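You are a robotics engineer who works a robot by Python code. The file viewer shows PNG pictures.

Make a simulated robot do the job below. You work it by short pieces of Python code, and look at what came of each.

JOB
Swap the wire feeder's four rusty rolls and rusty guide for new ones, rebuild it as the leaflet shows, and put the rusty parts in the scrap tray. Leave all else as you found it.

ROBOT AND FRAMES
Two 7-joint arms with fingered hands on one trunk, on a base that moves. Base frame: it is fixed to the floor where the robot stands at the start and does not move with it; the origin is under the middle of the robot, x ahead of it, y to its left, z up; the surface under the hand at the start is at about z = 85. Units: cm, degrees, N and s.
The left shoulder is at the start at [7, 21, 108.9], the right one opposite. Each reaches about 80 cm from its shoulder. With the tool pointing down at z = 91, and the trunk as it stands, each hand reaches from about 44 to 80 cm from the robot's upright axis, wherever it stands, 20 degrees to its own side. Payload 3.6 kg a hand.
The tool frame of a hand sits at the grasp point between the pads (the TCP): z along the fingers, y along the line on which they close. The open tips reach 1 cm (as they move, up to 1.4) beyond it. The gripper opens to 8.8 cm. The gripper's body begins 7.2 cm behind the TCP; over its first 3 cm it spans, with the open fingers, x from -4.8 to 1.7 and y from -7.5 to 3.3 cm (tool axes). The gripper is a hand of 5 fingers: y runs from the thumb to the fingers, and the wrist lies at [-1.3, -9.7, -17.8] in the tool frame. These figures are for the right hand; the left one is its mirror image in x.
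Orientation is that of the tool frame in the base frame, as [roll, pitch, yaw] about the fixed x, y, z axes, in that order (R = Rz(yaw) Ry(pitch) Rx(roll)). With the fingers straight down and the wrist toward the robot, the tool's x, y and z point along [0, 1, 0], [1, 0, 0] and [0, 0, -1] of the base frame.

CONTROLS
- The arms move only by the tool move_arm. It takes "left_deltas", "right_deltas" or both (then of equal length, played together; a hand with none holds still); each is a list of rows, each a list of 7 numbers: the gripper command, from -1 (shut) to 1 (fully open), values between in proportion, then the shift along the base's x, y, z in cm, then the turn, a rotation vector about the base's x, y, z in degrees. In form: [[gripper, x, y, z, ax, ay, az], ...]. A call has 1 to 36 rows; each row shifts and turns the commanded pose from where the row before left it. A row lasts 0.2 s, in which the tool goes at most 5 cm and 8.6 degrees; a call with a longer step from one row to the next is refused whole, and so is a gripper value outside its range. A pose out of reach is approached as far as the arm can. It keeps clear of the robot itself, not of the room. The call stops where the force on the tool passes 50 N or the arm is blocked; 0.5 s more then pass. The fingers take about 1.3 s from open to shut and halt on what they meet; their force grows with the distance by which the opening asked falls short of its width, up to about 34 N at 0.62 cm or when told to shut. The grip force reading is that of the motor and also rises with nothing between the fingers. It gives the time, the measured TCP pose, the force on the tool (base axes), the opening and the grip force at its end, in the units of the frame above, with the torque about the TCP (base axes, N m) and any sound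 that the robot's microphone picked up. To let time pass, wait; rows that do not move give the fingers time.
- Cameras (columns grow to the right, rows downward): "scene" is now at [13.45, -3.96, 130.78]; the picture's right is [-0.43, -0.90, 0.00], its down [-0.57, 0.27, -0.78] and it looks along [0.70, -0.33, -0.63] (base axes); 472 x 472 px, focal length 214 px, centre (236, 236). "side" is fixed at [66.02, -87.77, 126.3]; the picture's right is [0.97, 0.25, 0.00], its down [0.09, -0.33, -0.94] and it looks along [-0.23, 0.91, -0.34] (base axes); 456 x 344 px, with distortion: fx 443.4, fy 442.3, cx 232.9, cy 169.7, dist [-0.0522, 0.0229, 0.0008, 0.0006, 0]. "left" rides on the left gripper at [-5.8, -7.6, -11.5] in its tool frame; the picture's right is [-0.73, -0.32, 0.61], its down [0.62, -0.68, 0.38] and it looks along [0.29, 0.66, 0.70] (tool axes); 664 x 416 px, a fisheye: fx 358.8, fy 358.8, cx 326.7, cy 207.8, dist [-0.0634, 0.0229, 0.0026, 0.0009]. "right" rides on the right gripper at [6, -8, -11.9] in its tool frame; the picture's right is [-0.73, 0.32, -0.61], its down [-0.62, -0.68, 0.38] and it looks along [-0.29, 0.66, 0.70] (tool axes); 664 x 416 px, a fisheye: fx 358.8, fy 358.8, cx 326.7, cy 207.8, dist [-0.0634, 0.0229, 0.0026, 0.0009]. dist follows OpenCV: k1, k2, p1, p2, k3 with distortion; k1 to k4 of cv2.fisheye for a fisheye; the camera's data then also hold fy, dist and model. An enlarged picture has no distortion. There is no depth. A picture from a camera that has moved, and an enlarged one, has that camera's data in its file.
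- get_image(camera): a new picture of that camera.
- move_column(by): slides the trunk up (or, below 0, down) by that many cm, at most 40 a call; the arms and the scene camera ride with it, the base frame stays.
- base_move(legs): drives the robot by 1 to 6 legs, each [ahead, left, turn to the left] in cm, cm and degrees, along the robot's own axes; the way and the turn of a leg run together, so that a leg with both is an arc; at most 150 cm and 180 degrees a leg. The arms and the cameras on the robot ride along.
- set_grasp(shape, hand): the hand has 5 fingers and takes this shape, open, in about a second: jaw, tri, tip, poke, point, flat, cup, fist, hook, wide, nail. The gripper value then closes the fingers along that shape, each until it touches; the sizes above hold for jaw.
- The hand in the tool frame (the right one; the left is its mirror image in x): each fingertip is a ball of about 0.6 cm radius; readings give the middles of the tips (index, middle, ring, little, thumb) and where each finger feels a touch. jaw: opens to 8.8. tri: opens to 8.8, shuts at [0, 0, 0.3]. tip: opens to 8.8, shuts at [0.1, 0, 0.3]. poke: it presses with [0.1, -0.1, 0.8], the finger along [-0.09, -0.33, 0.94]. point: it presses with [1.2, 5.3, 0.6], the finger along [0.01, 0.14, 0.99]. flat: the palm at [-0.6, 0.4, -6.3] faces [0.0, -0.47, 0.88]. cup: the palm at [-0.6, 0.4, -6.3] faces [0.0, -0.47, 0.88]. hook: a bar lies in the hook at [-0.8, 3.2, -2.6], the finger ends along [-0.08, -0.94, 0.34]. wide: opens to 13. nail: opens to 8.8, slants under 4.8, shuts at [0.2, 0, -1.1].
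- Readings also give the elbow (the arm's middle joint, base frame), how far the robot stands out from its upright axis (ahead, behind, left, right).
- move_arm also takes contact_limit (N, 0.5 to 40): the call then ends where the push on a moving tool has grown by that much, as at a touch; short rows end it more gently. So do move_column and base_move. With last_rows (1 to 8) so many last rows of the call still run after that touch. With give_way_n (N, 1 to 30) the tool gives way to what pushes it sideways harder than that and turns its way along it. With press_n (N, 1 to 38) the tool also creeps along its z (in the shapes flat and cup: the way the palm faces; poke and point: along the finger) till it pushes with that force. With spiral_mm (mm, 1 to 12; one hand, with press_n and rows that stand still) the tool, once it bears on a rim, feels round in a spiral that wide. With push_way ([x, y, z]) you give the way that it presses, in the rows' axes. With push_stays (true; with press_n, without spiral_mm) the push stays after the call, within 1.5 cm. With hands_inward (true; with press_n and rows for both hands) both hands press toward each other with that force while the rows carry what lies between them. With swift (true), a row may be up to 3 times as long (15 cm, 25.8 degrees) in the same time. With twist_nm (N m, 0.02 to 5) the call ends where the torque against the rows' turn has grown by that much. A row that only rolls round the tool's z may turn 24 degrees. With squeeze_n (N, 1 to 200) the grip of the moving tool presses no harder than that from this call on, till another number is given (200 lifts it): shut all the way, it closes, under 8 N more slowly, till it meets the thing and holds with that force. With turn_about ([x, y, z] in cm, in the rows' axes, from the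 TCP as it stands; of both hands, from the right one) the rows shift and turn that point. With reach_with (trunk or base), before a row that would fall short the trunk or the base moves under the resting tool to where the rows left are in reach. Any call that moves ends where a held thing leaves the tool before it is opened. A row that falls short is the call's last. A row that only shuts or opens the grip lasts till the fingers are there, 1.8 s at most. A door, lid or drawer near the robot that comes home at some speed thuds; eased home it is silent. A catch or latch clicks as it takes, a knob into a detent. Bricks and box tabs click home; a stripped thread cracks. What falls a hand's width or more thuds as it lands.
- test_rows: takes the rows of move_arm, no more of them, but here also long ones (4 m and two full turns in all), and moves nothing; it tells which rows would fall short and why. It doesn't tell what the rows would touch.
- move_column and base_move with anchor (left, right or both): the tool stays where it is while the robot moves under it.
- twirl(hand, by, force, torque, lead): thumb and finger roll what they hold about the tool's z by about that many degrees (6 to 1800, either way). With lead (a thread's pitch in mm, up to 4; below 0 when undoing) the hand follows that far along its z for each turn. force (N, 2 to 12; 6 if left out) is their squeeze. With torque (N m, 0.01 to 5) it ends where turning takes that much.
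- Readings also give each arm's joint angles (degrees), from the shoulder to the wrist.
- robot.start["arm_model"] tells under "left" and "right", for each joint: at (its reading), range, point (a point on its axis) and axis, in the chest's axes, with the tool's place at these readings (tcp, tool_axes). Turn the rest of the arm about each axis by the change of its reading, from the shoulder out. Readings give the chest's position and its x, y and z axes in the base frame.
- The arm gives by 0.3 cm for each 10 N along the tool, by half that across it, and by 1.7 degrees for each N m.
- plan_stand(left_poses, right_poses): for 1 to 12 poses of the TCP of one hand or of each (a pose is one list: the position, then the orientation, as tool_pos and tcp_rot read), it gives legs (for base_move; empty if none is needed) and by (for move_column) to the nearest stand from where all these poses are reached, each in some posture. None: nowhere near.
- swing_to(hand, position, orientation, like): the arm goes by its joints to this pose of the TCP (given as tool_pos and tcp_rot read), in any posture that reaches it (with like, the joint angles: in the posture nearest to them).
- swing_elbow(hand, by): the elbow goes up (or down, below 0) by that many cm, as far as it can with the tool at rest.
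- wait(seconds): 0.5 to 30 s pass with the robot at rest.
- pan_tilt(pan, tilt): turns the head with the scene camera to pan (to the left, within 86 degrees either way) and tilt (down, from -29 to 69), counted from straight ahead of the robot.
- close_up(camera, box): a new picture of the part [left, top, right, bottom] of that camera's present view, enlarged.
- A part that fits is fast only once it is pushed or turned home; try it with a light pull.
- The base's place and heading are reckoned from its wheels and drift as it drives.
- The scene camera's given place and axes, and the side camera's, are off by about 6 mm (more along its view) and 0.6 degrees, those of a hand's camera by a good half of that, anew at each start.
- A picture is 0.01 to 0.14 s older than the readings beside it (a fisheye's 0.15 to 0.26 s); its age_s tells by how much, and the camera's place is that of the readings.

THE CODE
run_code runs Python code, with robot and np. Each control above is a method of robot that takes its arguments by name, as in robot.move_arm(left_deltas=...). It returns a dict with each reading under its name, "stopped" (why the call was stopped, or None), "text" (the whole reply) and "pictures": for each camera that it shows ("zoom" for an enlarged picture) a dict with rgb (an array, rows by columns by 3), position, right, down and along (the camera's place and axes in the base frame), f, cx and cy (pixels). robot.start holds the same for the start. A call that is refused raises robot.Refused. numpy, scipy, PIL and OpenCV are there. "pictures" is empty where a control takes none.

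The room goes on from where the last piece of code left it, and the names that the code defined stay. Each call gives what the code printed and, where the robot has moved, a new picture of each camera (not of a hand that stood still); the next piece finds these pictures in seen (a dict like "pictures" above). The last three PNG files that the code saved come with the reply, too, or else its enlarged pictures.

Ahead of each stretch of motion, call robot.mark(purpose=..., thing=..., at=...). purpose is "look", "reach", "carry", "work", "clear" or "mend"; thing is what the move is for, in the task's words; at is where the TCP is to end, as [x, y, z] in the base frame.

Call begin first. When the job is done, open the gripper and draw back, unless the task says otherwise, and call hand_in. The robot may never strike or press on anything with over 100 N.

Request:
begin()

```text
The code runs in /workdir/runs/start0.
clock: 0.0
left_tool_pos: [55.43, 12.57, 112.57]
left_tcp_rot: [-179.9, 0.0, 90.0]
left_wrist_force: [-0.3, -0.6, 0.1]
left_wrist_torque: [0.02, 0.02, 0.0]
left_width: 8.79
left_finger_force: 0.0
left_shape: jaw
left_fingertips: [[-0.48, 4.9, 0.22], [0.9, 5.03, 0.26], [2.28, 5.0, -0.01], [3.6, 4.84, -1.56], [-0.02, -5.01, 0.01]]
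left_joint angles: [125.2, 36.6, -98.2, 95.2, 87.6, -80.9, 58.8]
left_elbow: [28.86, 36.81, 123.57]
right_tool_pos: [45.62, -34.03, 109.55]
right_tcp_rot: [-179.8, 0.0, 90.0]
right_wrist_force: [-0.3, 0.0, 0.4]
right_wrist_torque: [0.01, 0.0, -0.02]
right_width: 8.77
right_finger_force: 0.0
right_shape: jaw
right_fingertips: [[0.52, 4.91, 0.17], [-0.96, 5.0, 0.35], [-2.28, 5.04, -0.03], [-3.56, 4.86, -1.68], [-0.01, -5.01, 0.11]]
right_joint angles: [5.5, 128.2, 6.8, 115.3, 111.5, -51.5, 31.0]
right_elbow: [7.92, -44.92, 128.22]
trunk travel left (down, up): [-62.5, 31.5]
robot x, y, heading: [0.25, 0.21, 0.4]
stands out: [61.8, 26.7, 43.8, 52.7]
chest position: [0.26, -0.16, 108.73]
chest axes: [[1.0, 0.0, -0.0023], [0.0, 1.0, 0.0006], [0.0023, -0.0006, 1.0]]
head pan, tilt: [-25.4, 38.9]
at 0 s; pictures: scene, right, left, side
```

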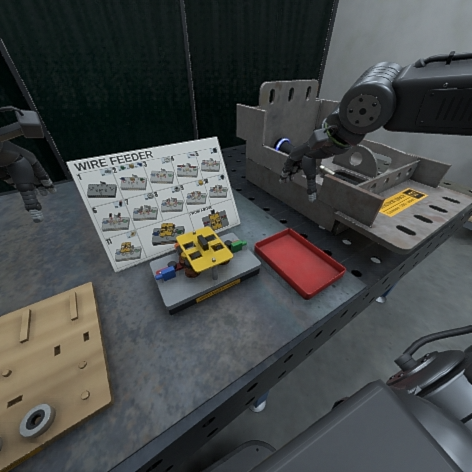

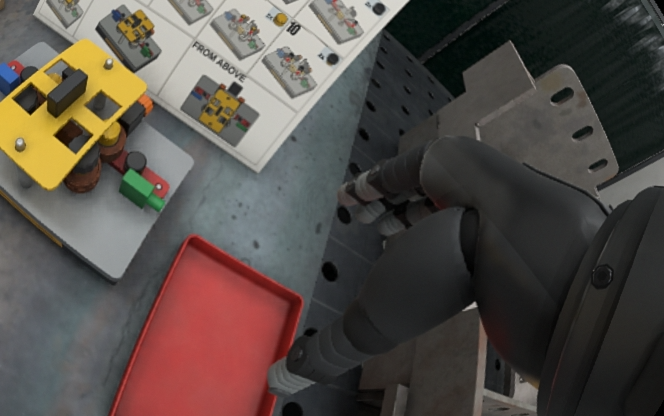

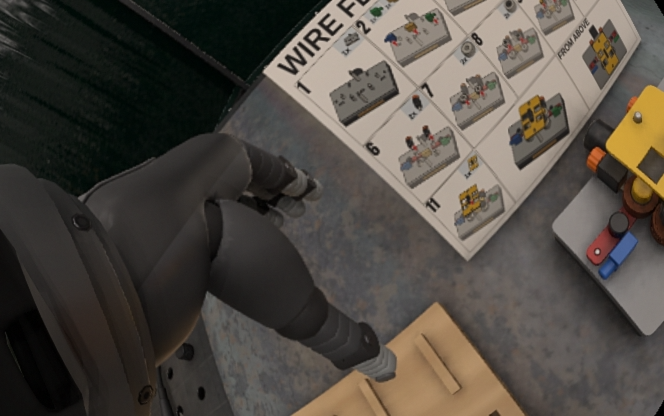

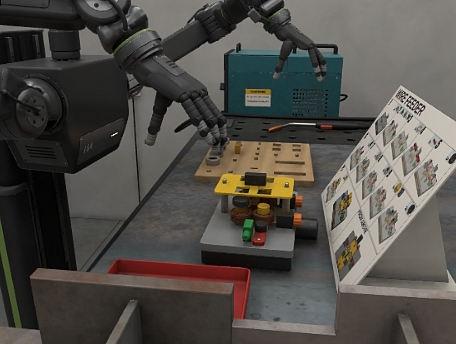

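```python
from PIL import Image
import cv2
def save(p,name,scale=1):
    im=Image.fromarray(p['rgb'].astype(np.uint8))
    if scale!=1: im=im.resize((int(im.width*scale),int(im.height*scale)),Image.LANCZOS)
    im.save(name)
print(robot.start.keys())
print({k:v for k,v in robot.start['pictures']['left'].items() if k!='rgb'})
r=robot.close_up(camera='scene',box=[60,125,250,280]); save(r['pictures']['zoom'],'a.png'); print(r['text']); print(r['pictures']['zoom']['rgb'].shape)
r=robot.close_up(camera='scene',box=[145,210,265,320]); save(r['pictures']['zoom'],'b.png')
r=robot.close_up(camera='side',box=[185,130,335,280]); save(r['pictures']['zoom'],'c.png')
```

```text
dict_keys(['stopped', 'text', 'clock', 'left_tool_pos', 'left_tcp_rot', 'left_wrist_force', 'left_wrist_torque', 'left_width', 'left_finger_force', 'left_shape', 'left_fingertips', 'left_joint angles', 'left_elbow', 'right_tool_pos', 'right_tcp_rot', 'right_wrist_force', 'right_wrist_torque', 'right_width', 'right_finger_force', 'right_shape', 'right_fingertips', 'right_joint angles', 'right_elbow', 'trunk travel left (down, up)', 'robot x, y, heading', 'stands out', 'chest position', 'chest axes', 'head pan, tilt', 'pictures', 'arm_model'])
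{'position': array([ 47.99,   6.7 , 124.22]), 'right': array([-0.323 , -0.7257, -0.6074]), 'down': array([-0.6813,  0.6239, -0.383 ]), 'along': array([ 0.6569,  0.2902, -0.696 ]), 'f': 358.8, 'cx': 326.7, 'cy': 207.8, 'fy': 358.8, 'dist': array([-0.0634,  0.0229,  0.0026,  0.0009]), 'model': 'fisheye', 'age_s': 0.19}
2.48 times; it has an f, cx and cy of its own
(472, 472, 3)
at 0 s; pictures: a.png, b.png, c.png
```

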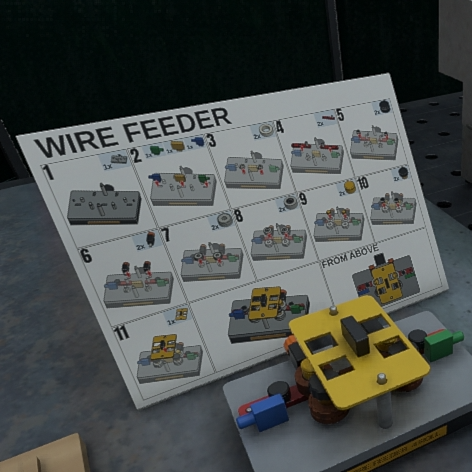

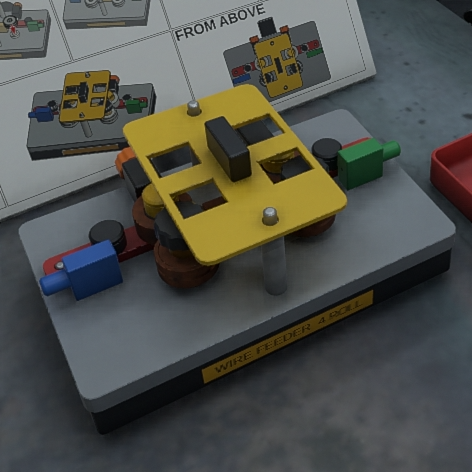

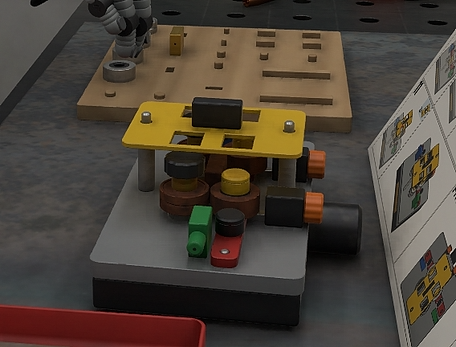

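```python
def zoom(cam,box,name=None,scale=2):
    r=robot.close_up(camera=cam,box=box); p=r['pictures']['zoom']
    if name: save(p,name,scale)
    return p
zoom('scene',[72,155,152,235],'a.png')
zoom('scene',[115,150,195,230],'b.png')
zoom('scene',[155,150,235,230],'c.png')
```

```text
at 0 s; pictures: a.png, b.png, c.png
```

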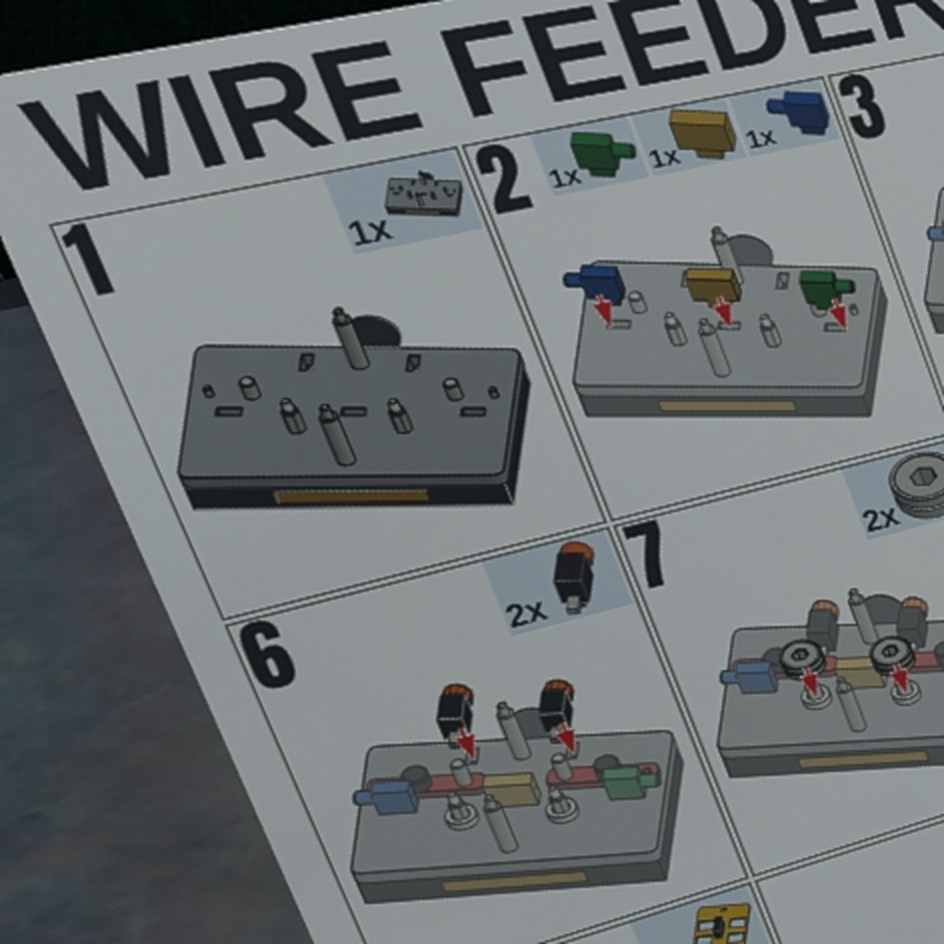

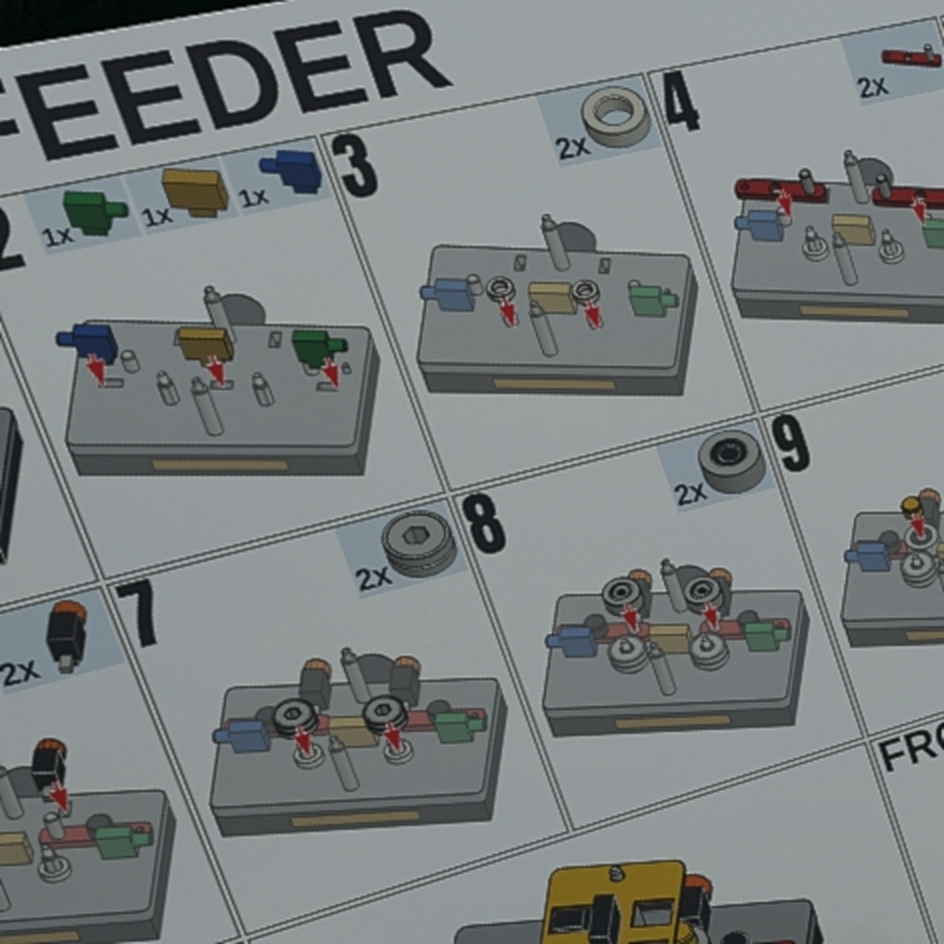

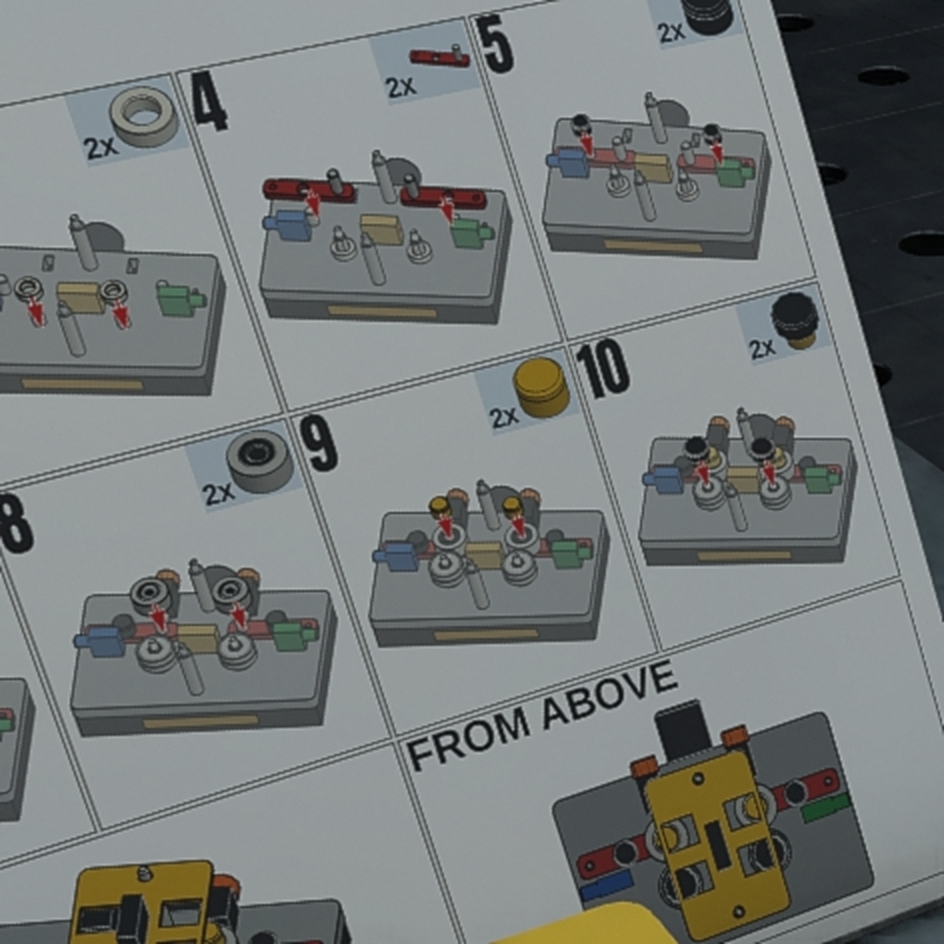

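```python
zoom('scene',[100,205,180,285],'a.png')
robot.mark(purpose='look',thing='board with the new parts')
r=robot.pan_tilt(pan=10,tilt=48); print(r['text'])
p=robot.get_image(camera='scene')['pictures']['scene']; save(p,'b.png',2)
```

```text
clock: 1.4
left_tool_pos: [55.46, 12.54, 112.61]
left_tcp_rot: [-179.9, -0.1, 90.0]
left_wrist_force: [0.4, 0.3, 0.0]
left_wrist_torque: [0.06, 0.02, 0.01]
left_width: 8.79
left_finger_force: 0.1
left_shape: jaw
left_fingertips: [[-0.48, 4.9, 0.22], [0.9, 5.03, 0.26], [2.28, 5.0, -0.01], [3.6, 4.84, -1.56], [-0.02, -5.01, 0.01]]
left_joint angles: [125.2, 36.5, -98.2, 95.0, 87.7, -81.0, 58.7]
left_elbow: [28.86, 36.81, 123.57]
right_tool_pos: [45.65, -34.05, 109.57]
right_tcp_rot: [-179.8, -0.1, 90.0]
right_wrist_force: [-0.6, 0.7, -0.3]
right_wrist_torque: [0.03, 0.01, 0.0]
right_width: 8.77
right_finger_force: 0.0
right_shape: jaw
right_fingertips: [[0.52, 4.91, 0.17], [-0.96, 5.0, 0.35], [-2.28, 5.04, -0.03], [-3.56, 4.86, -1.68], [-0.01, -5.01, 0.11]]
right_joint angles: [5.3, 128.1, 6.9, 115.1, 111.6, -51.5, 30.9]
right_elbow: [8.18, -44.85, 128.5]
trunk travel left (down, up): [-62.5, 31.5]
robot x, y, heading: [0.25, 0.21, 0.4]
stands out: [61.9, 26.7, 43.8, 52.7]
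chest position: [0.26, -0.16, 108.73]
chest axes: [[1.0, 0.0, -0.0023], [0.0, 1.0, 0.0006], [0.0023, -0.0006, 1.0]]
head pan, tilt: [9.9, 48.0]
at 1 s; pictures: scene, side, a.png, b.png
```

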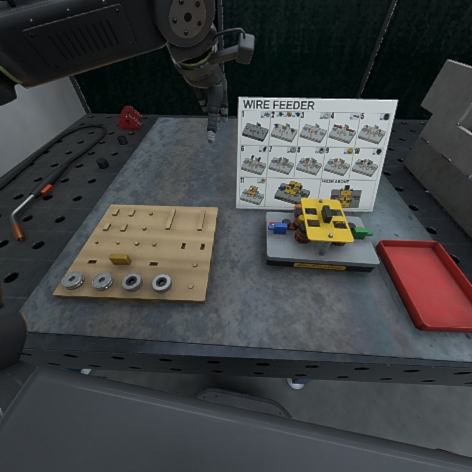

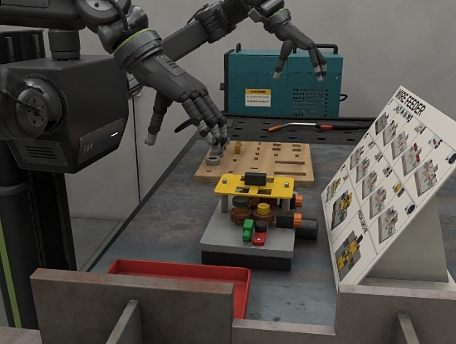

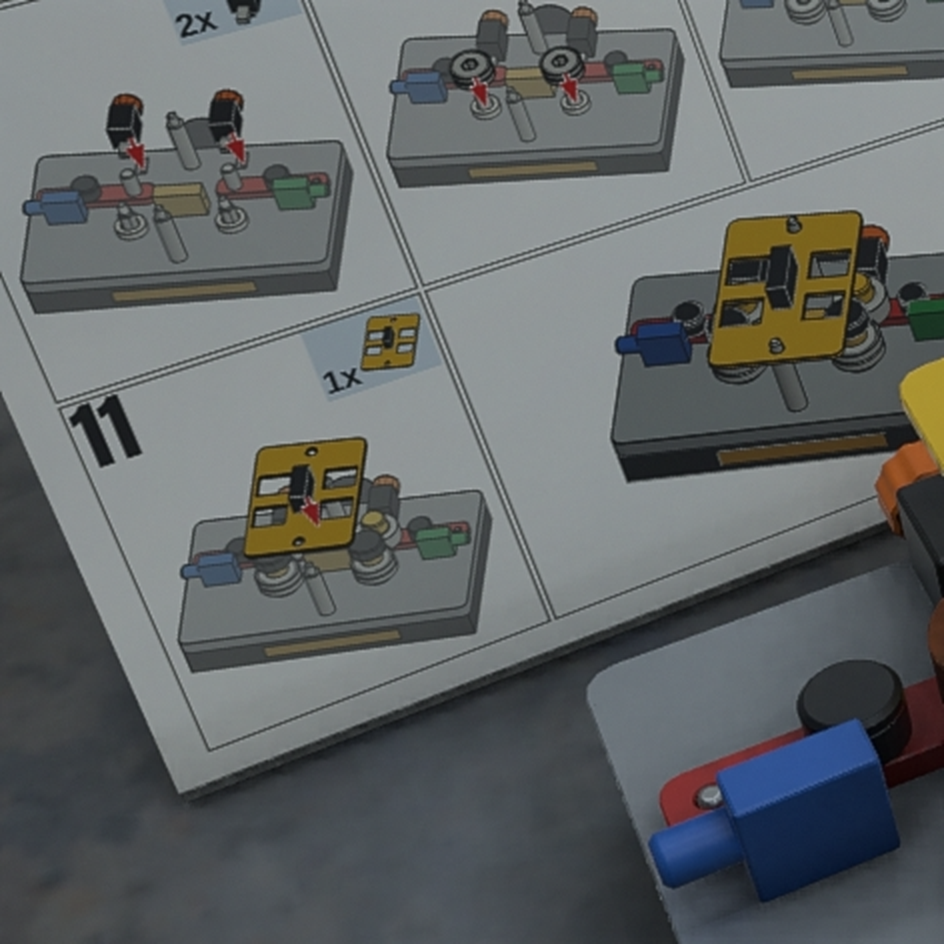

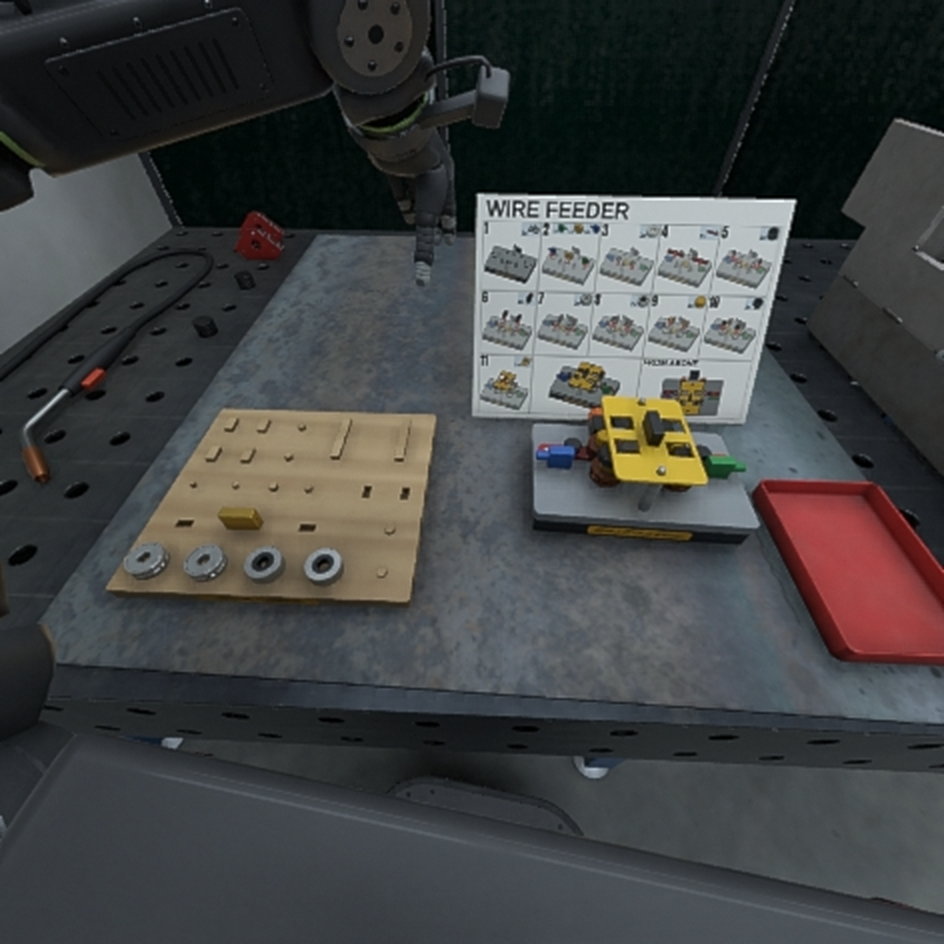

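```python
Z={}
Z['s_board']=zoom('scene',[45,165,225,345],'a.png')
Z['s_new']=zoom('scene',[50,225,135,310],'b.png')
Z['s_new2']=zoom('scene',[110,225,195,310],'c.png')
print({k:v for k,v in Z['s_new'].items() if k!='rgb'})
print({k:v for k,v in seen['scene'].items() if k!='rgb'})
print({k:v for k,v in seen['side'].items() if k!='rgb'})
```

```text
{'position': array([ 13.5 ,   1.35, 129.35]), 'right': array([ 0.172 , -0.9851, -0.001 ]), 'down': array([-0.733 , -0.1273, -0.6682]), 'along': array([ 0.6581,  0.1156, -0.744 ]), 'f': 1188.3, 'cx': 1032.8, 'cy': 61.1, 'age_s': 0.046}
{'position': array([ 13.5 ,   1.35, 129.35]), 'right': array([ 0.172 , -0.9851, -0.001 ]), 'down': array([-0.733 , -0.1273, -0.6682]), 'along': array([ 0.6581,  0.1156, -0.744 ]), 'f': 214.0, 'cx': 236.0, 'cy': 236.0, 'age_s': 0.046}
{'position': array([ 66.02, -87.77, 126.3 ]), 'right': array([0.9684, 0.2493, 0.    ]), 'down': array([ 0.0853, -0.3313, -0.9397]), 'along': array([-0.2342,  0.91  , -0.3421]), 'f': 443.4, 'cx': 232.9, 'cy': 169.7, 'fy': 442.3, 'dist': array([-0.0522,  0.0229,  0.0008,  0.0006,  0.    ]), 'model': 'radial', 'age_s': 0.026}
at 1 s; pictures: a.png, b.png, c.png
```

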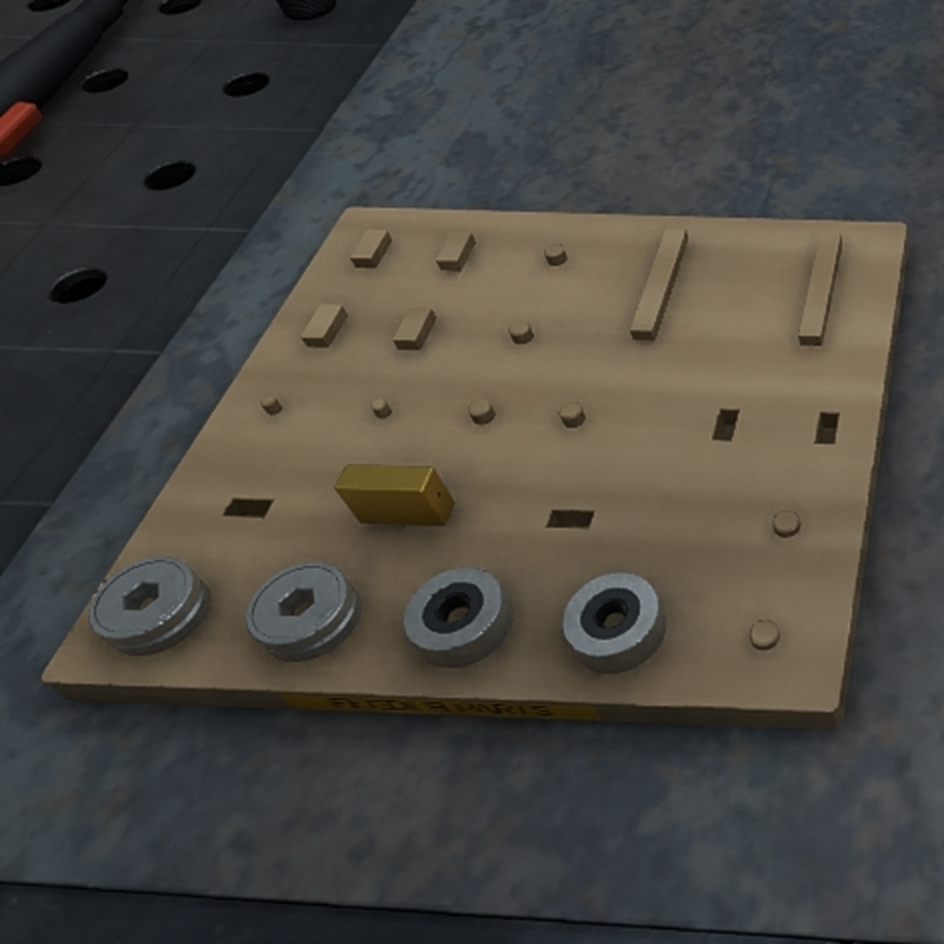

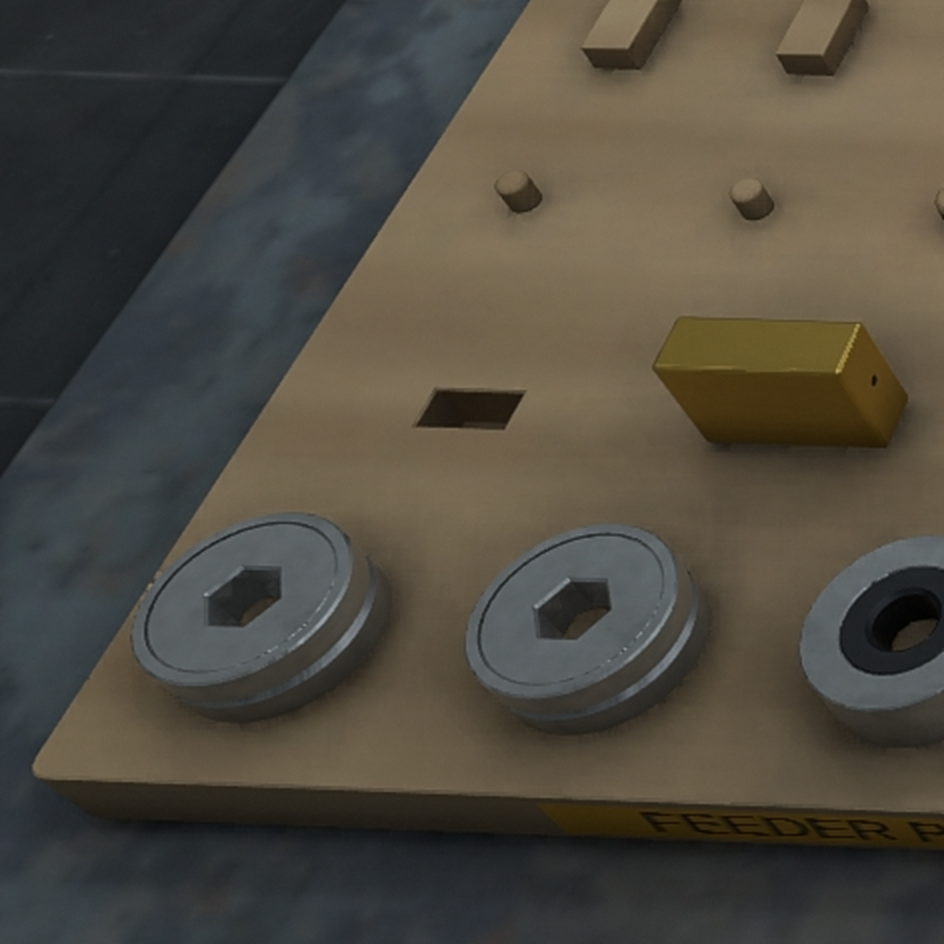

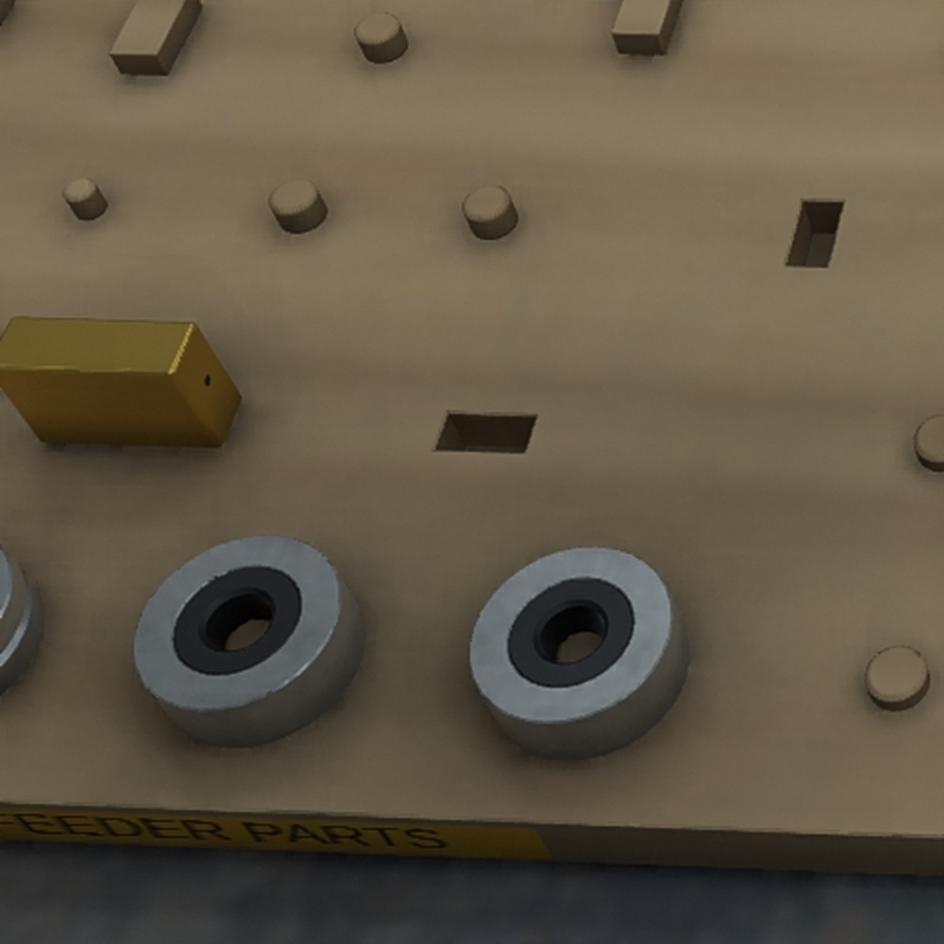

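```python
Z['s_feed']=zoom('scene',[260,175,385,300],'a.png')
Z['r_feed']=zoom('right',[0,20,210,230],'b.png')
Z['l_feed']=zoom('left',[500,70,664,300],'c.png')
```

```text
at 1 s; pictures: a.png, b.png, c.png
```

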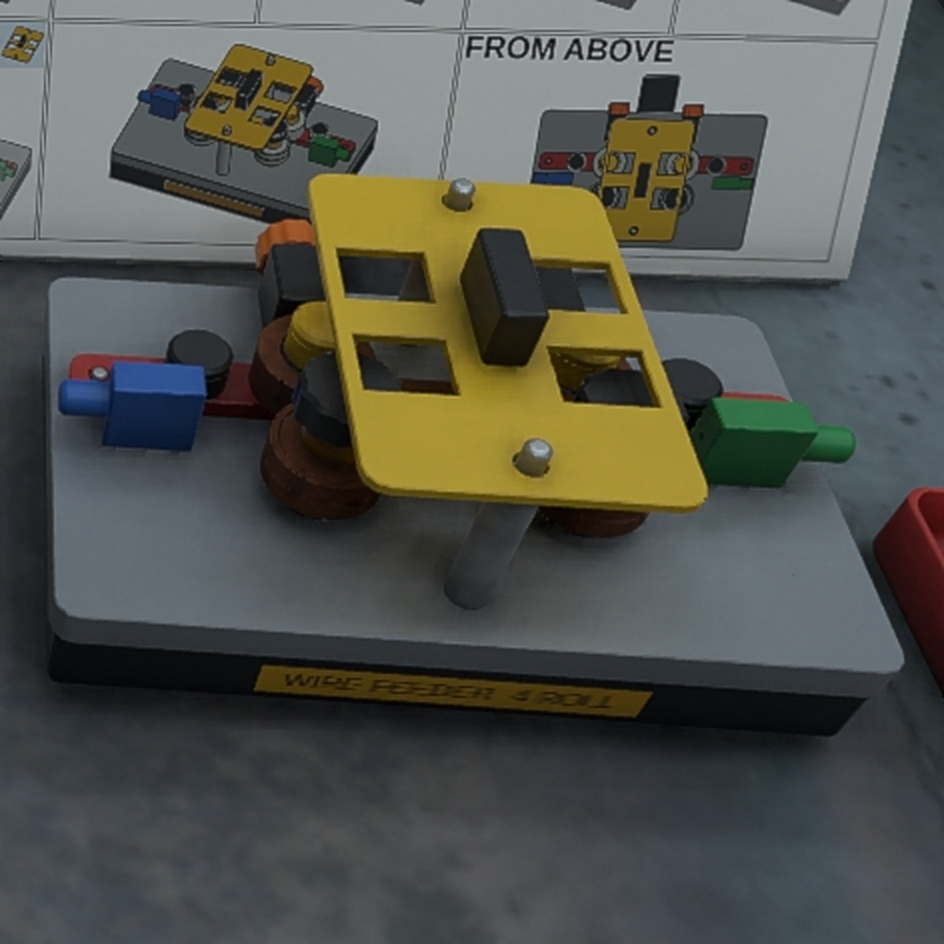

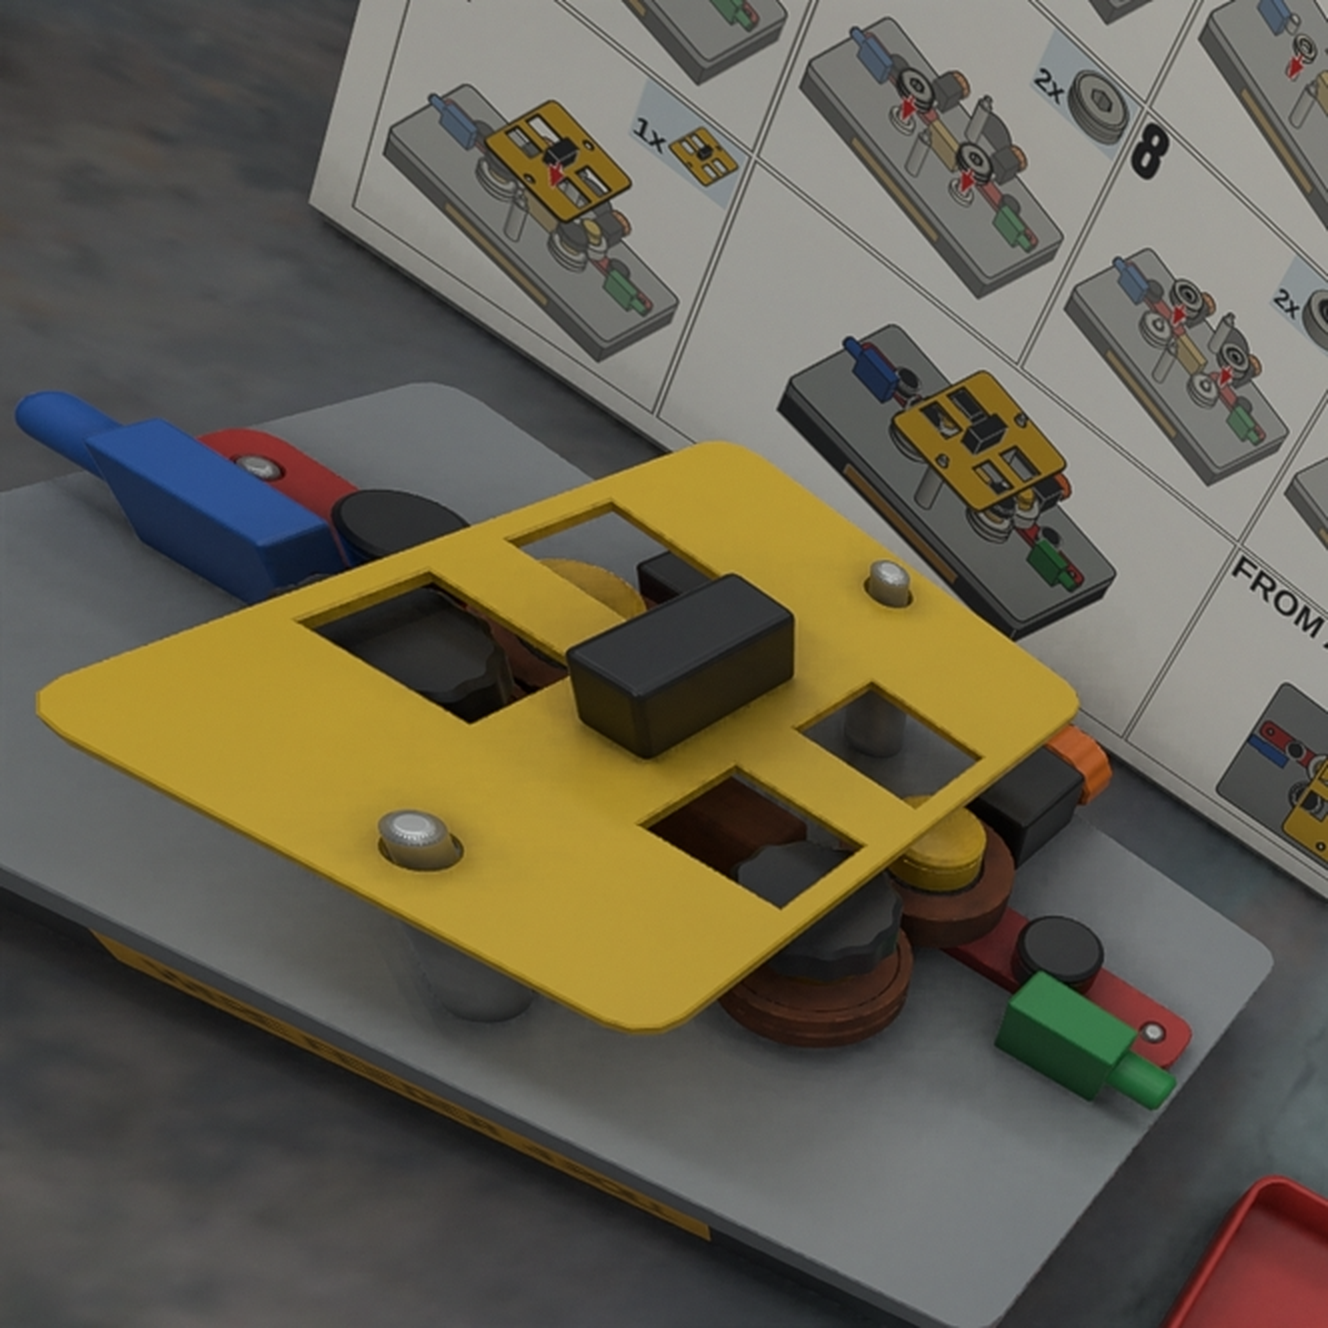

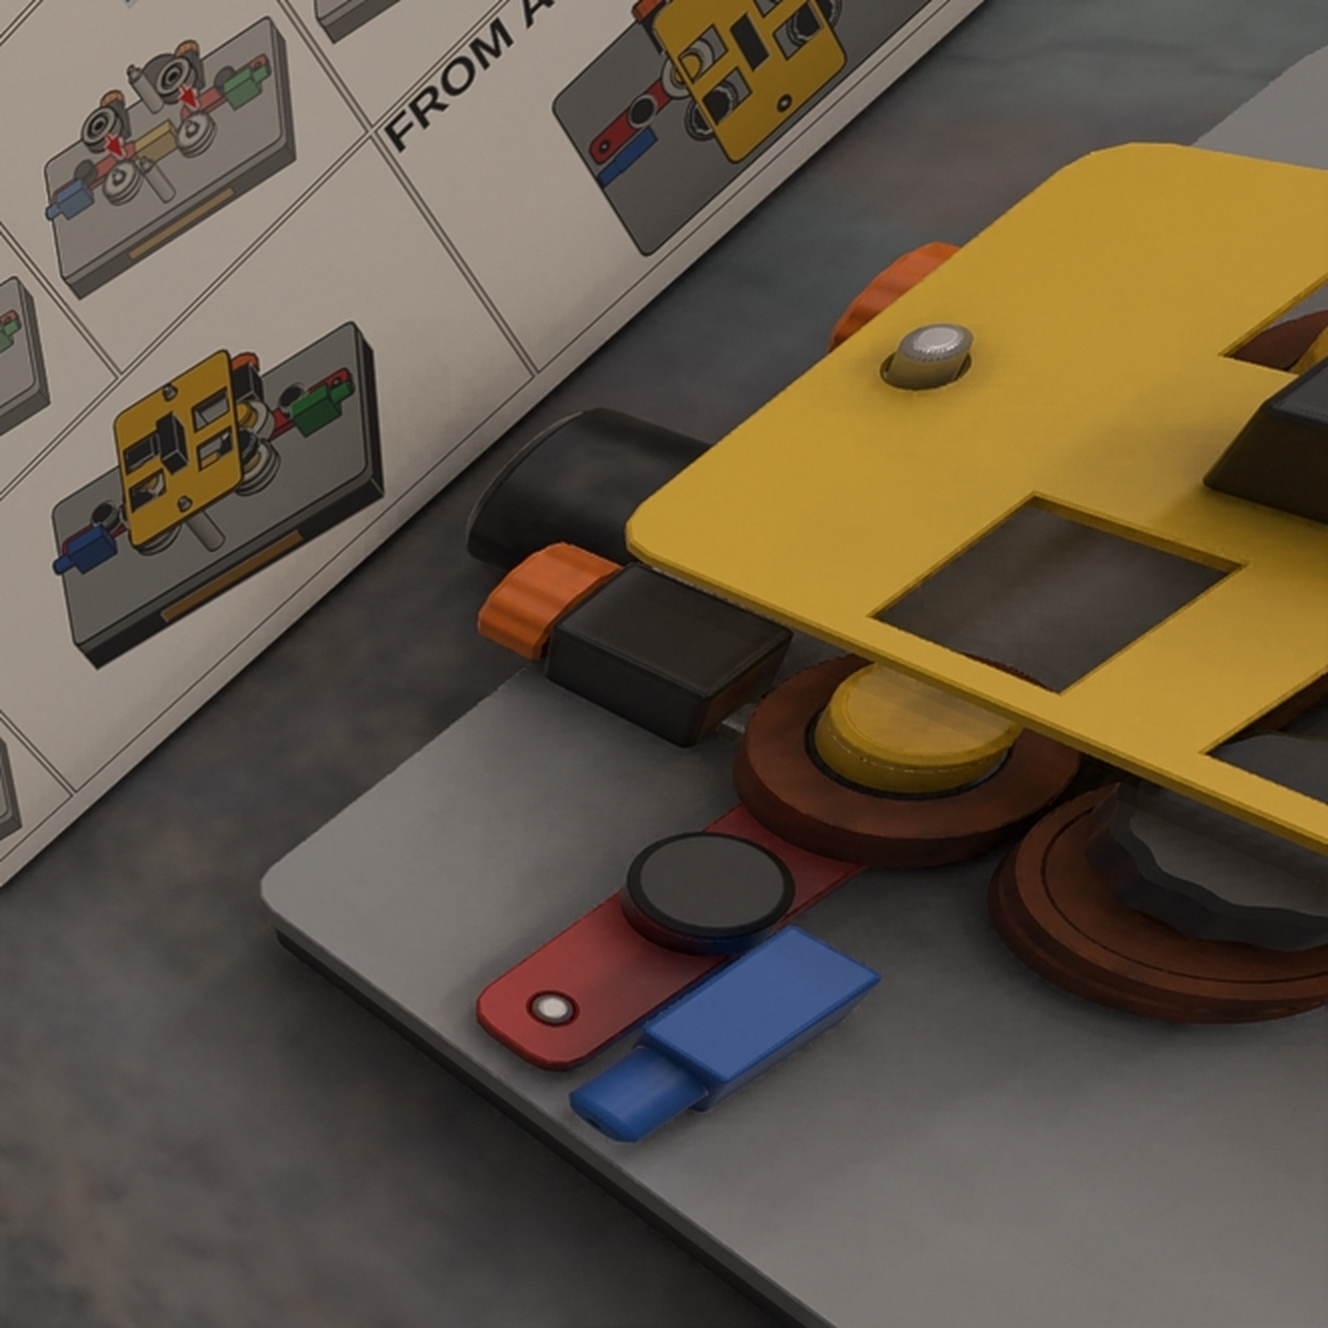

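```python
from scipy.spatial.transform import Rotation as Rot
from scipy.optimize import least_squares
np.set_printoptions(precision=2,suppress=True,linewidth=160)
def ray(p,u,v,s=2):
    # (u,v) in the picture saved at scale s
    u=(u+0.5)/s-0.5; v=(v+0.5)/s-0.5
    x=(u-p['cx'])/p['f']; y=(v-p['cy'])/p.get('fy',p['f'])
    if p.get('model')=='fisheye':
        q=cv2.fisheye.undistortPoints(np.array([[[x,y]]],float),np.eye(3),np.array(p['dist'],float))[0,0]; x,y=q
    elif p.get('model')=='radial':
        q=cv2.undistortPoints(np.array([[[x,y]]],float),np.eye(3),np.array(p['dist'],float))[0,0]; x,y=q
    d=np.array(p['along'])+x*np.array(p['right'])+y*np.array(p['down'])
    return np.array(p['position'],float),d/np.linalg.norm(d)
def proj(p,X,s=2):
    X=np.atleast_2d(np.array(X,float))-p['position']
    c=np.stack([X@p['right'],X@p['down'],X@p['along']],1)
    x=c[:,0]/c[:,2]; y=c[:,1]/c[:,2]
    if p.get('model')=='fisheye':
        r=np.hypot(c[:,0],c[:,1]); th=np.arctan2(r,c[:,2]); k=p['dist']
        td=th*(1+k[0]*th**2+k[1]*th**4+k[2]*th**6+k[3]*th**8)
        x=td*c[:,0]/np.maximum(r,1e-9); y=td*c[:,1]/np.maximum(r,1e-9)
    elif p.get('model')=='radial':
        k=p['dist']; r2=x*x+y*y; g=1+k[0]*r2+k[1]*r2*r2+k[4]*r2**3
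        x,y=x*g+2*k[2]*x*y+k[3]*(r2+2*x*x), y*g+k[2]*(r2+2*y*y)+2*k[3]*x*y
    u=x*p['f']+p['cx']; v=y*p.get('fy',p['f'])+p['cy']
    return np.stack([(u+0.5)*s-0.5,(v+0.5)*s-0.5],1)
def onz(p,u,v,z,s=2):
    o,d=ray(p,u,v,s); return o+d*(z-o[2])/d[2]
def tri(*rs):
    A=np.zeros((3,3)); b=np.zeros(3)
    for o,d in rs:
        M=np.eye(3)-np.outer(d,d); A+=M; b+=M@o
    X=np.linalg.solve(A,b)
    return X,np.array([np.linalg.norm(np.cross(X-o,d)) for o,d in rs])
Z['d_feed']=zoom('side',[200,165,320,255],'a.png',3)
for k in ['r_feed','l_feed','d_feed','s_feed']: print(k,Z[k]['rgb'].shape,{a:b for a,b in Z[k].items() if a!='rgb'})
S,Rr,L=Z['s_feed'],Z['r_feed'],Z['l_feed']
print('rear pin',tri(ray(S,461,187),ray(Rr,890,573),ray(L,937,342)))
print('front pin',tri(ray(S,537,450),ray(Rr,411,828)))
print('left arm pin',tri(ray(S,99,373),ray(Rr,258,466),ray(L,551,1008)))
print('left black cap',tri(ray(S,199,349),ray(L,709,884)))
print('right black cap',tri(ray(S,688,378),ray(Rr,1060,946)))
print(robot.start['arm_model'])
```

```text
r_feed (664, 664, 3) {'position': array([ 37.78, -27.99, 121.61]), 'right': array([ 0.32, -0.73,  0.61]), 'down': array([-0.68, -0.62, -0.38]), 'along': array([ 0.66, -0.29, -0.7 ]), 'f': 501.6, 'cx': 834.4, 'cy': 548.0, 'age_s': 0.188}
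l_feed (664, 664, 3) {'position': array([ 48.03,   6.66, 124.27]), 'right': array([-0.32, -0.73, -0.61]), 'down': array([-0.68,  0.62, -0.38]), 'along': array([ 0.66,  0.29, -0.7 ]), 'f': 604.9, 'cx': -323.1, 'cy': 405.9, 'age_s': 0.195}
d_feed (347, 456, 3) {'position': array([ 66.02, -87.77, 126.3 ]), 'right': array([0.97, 0.25, 0.  ]), 'down': array([ 0.09, -0.33, -0.94]), 'along': array([-0.23,  0.91, -0.34]), 'f': 1680.3, 'cx': 124.8, 'cy': 19.8, 'age_s': 0.026}
s_feed (472, 472, 3) {'position': array([ 13.5 ,   1.35, 129.35]), 'right': array([ 0.17, -0.99, -0.  ]), 'down': array([-0.73, -0.13, -0.67]), 'along': array([ 0.66,  0.12, -0.74]), 'f': 808.1, 'cx': -90.6, 'cy': 230.3, 'age_s': 0.046}
rear pin (array([ 58.27, -12.1 ,  96.05]), array([0.1 , 0.29, 0.23]))
front pin (array([ 46.15, -13.06,  96.32]), array([0.3, 0.3]))
left arm pin (array([53.26, -1.3 , 90.57]), array([0.09, 0.45, 0.38]))
left black cap (array([53.88, -4.5 , 91.79]), array([0.09, 0.09]))
right black cap (array([ 55.  , -20.44,  91.49]), array([0.41, 0.41]))
{'left': {'at': [125.2, 36.64, -98.17, 95.19, 87.64, -80.89, 58.83], 'range': [[-66.0, 170.0], [-23.0, 147.0], [-147.0, 147.0], [2.0, 144.0], [-164.0, 164.0], [-81.0, 81.0], [-172.0, 172.0]], 'point': [[6.75, 14.31, 0.02], [6.75, 21.1, 0.02], [12.78, 26.59, 4.28], [28.47, 37.11, 14.9], [35.21, 30.75, 18.01], [45.16, 14.02, 21.64], [48.48, 14.02, 17.26]], 'axis': [[0.0, -1.0, 0.0006], [-0.5783, 0.0005, 0.8158], [-0.6546, -0.5971, -0.4636], [0.5032, 0.1135, -0.8567], [-0.5026, 0.8448, -0.1833], [-0.6817, -0.5177, -0.517], [-0.6046, 0.0006, 0.7965]], 'slides': [False, False, False, False, False, False, False], 'tcp': [54.91, 12.75, 3.89], 'tool_axes': [[0.0001, 1.0, -0.0006], [1.0, -0.0001, 0.0035], [0.0035, -0.0006, -1.0]]}, 'right': {'at': [5.46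, 128.15, 6.84, 115.31, 111.52, -51.47, 31.04], 'range': [[-66.0, 170.0], [-23.0, 147.0], [-147.0, 147.0], [2.0, 144.0], [-164.0, 164.0], [-81.0, 81.0], [-172.0, 172.0]], 'point': [[6.75, -14.17, 0.04], [6.75, -20.96, 0.04], [6.2, -28.19, 5.71], [7.76, -44.86, 19.47], [17.3, -43.08, 20.48], [35.34, -35.11, 18.66], [38.66, -35.11, 14.28]], 'axis': [[0.0, -1.0, 0.0006], [-0.9952, -0.0001, -0.0974], [-0.0601, -0.786, 0.6153], [-0.1946, 0.6138, 0.7651], [0.9108, 0.4027, -0.0914], [0.4102, -0.8569, 0.3123], [0.6045, -0.001, -0.7966]], 'slides': [False, False, False, False, False, False, False], 'tcp': [45.09, -33.87, 0.91], 'tool_axes': [[0.0006, 1.0, -0.0008], [1.0, -0.0006, 0.0034], [0.0033, -0.0008, -1.0]]}}
at 1 s; pictures: a.png
```

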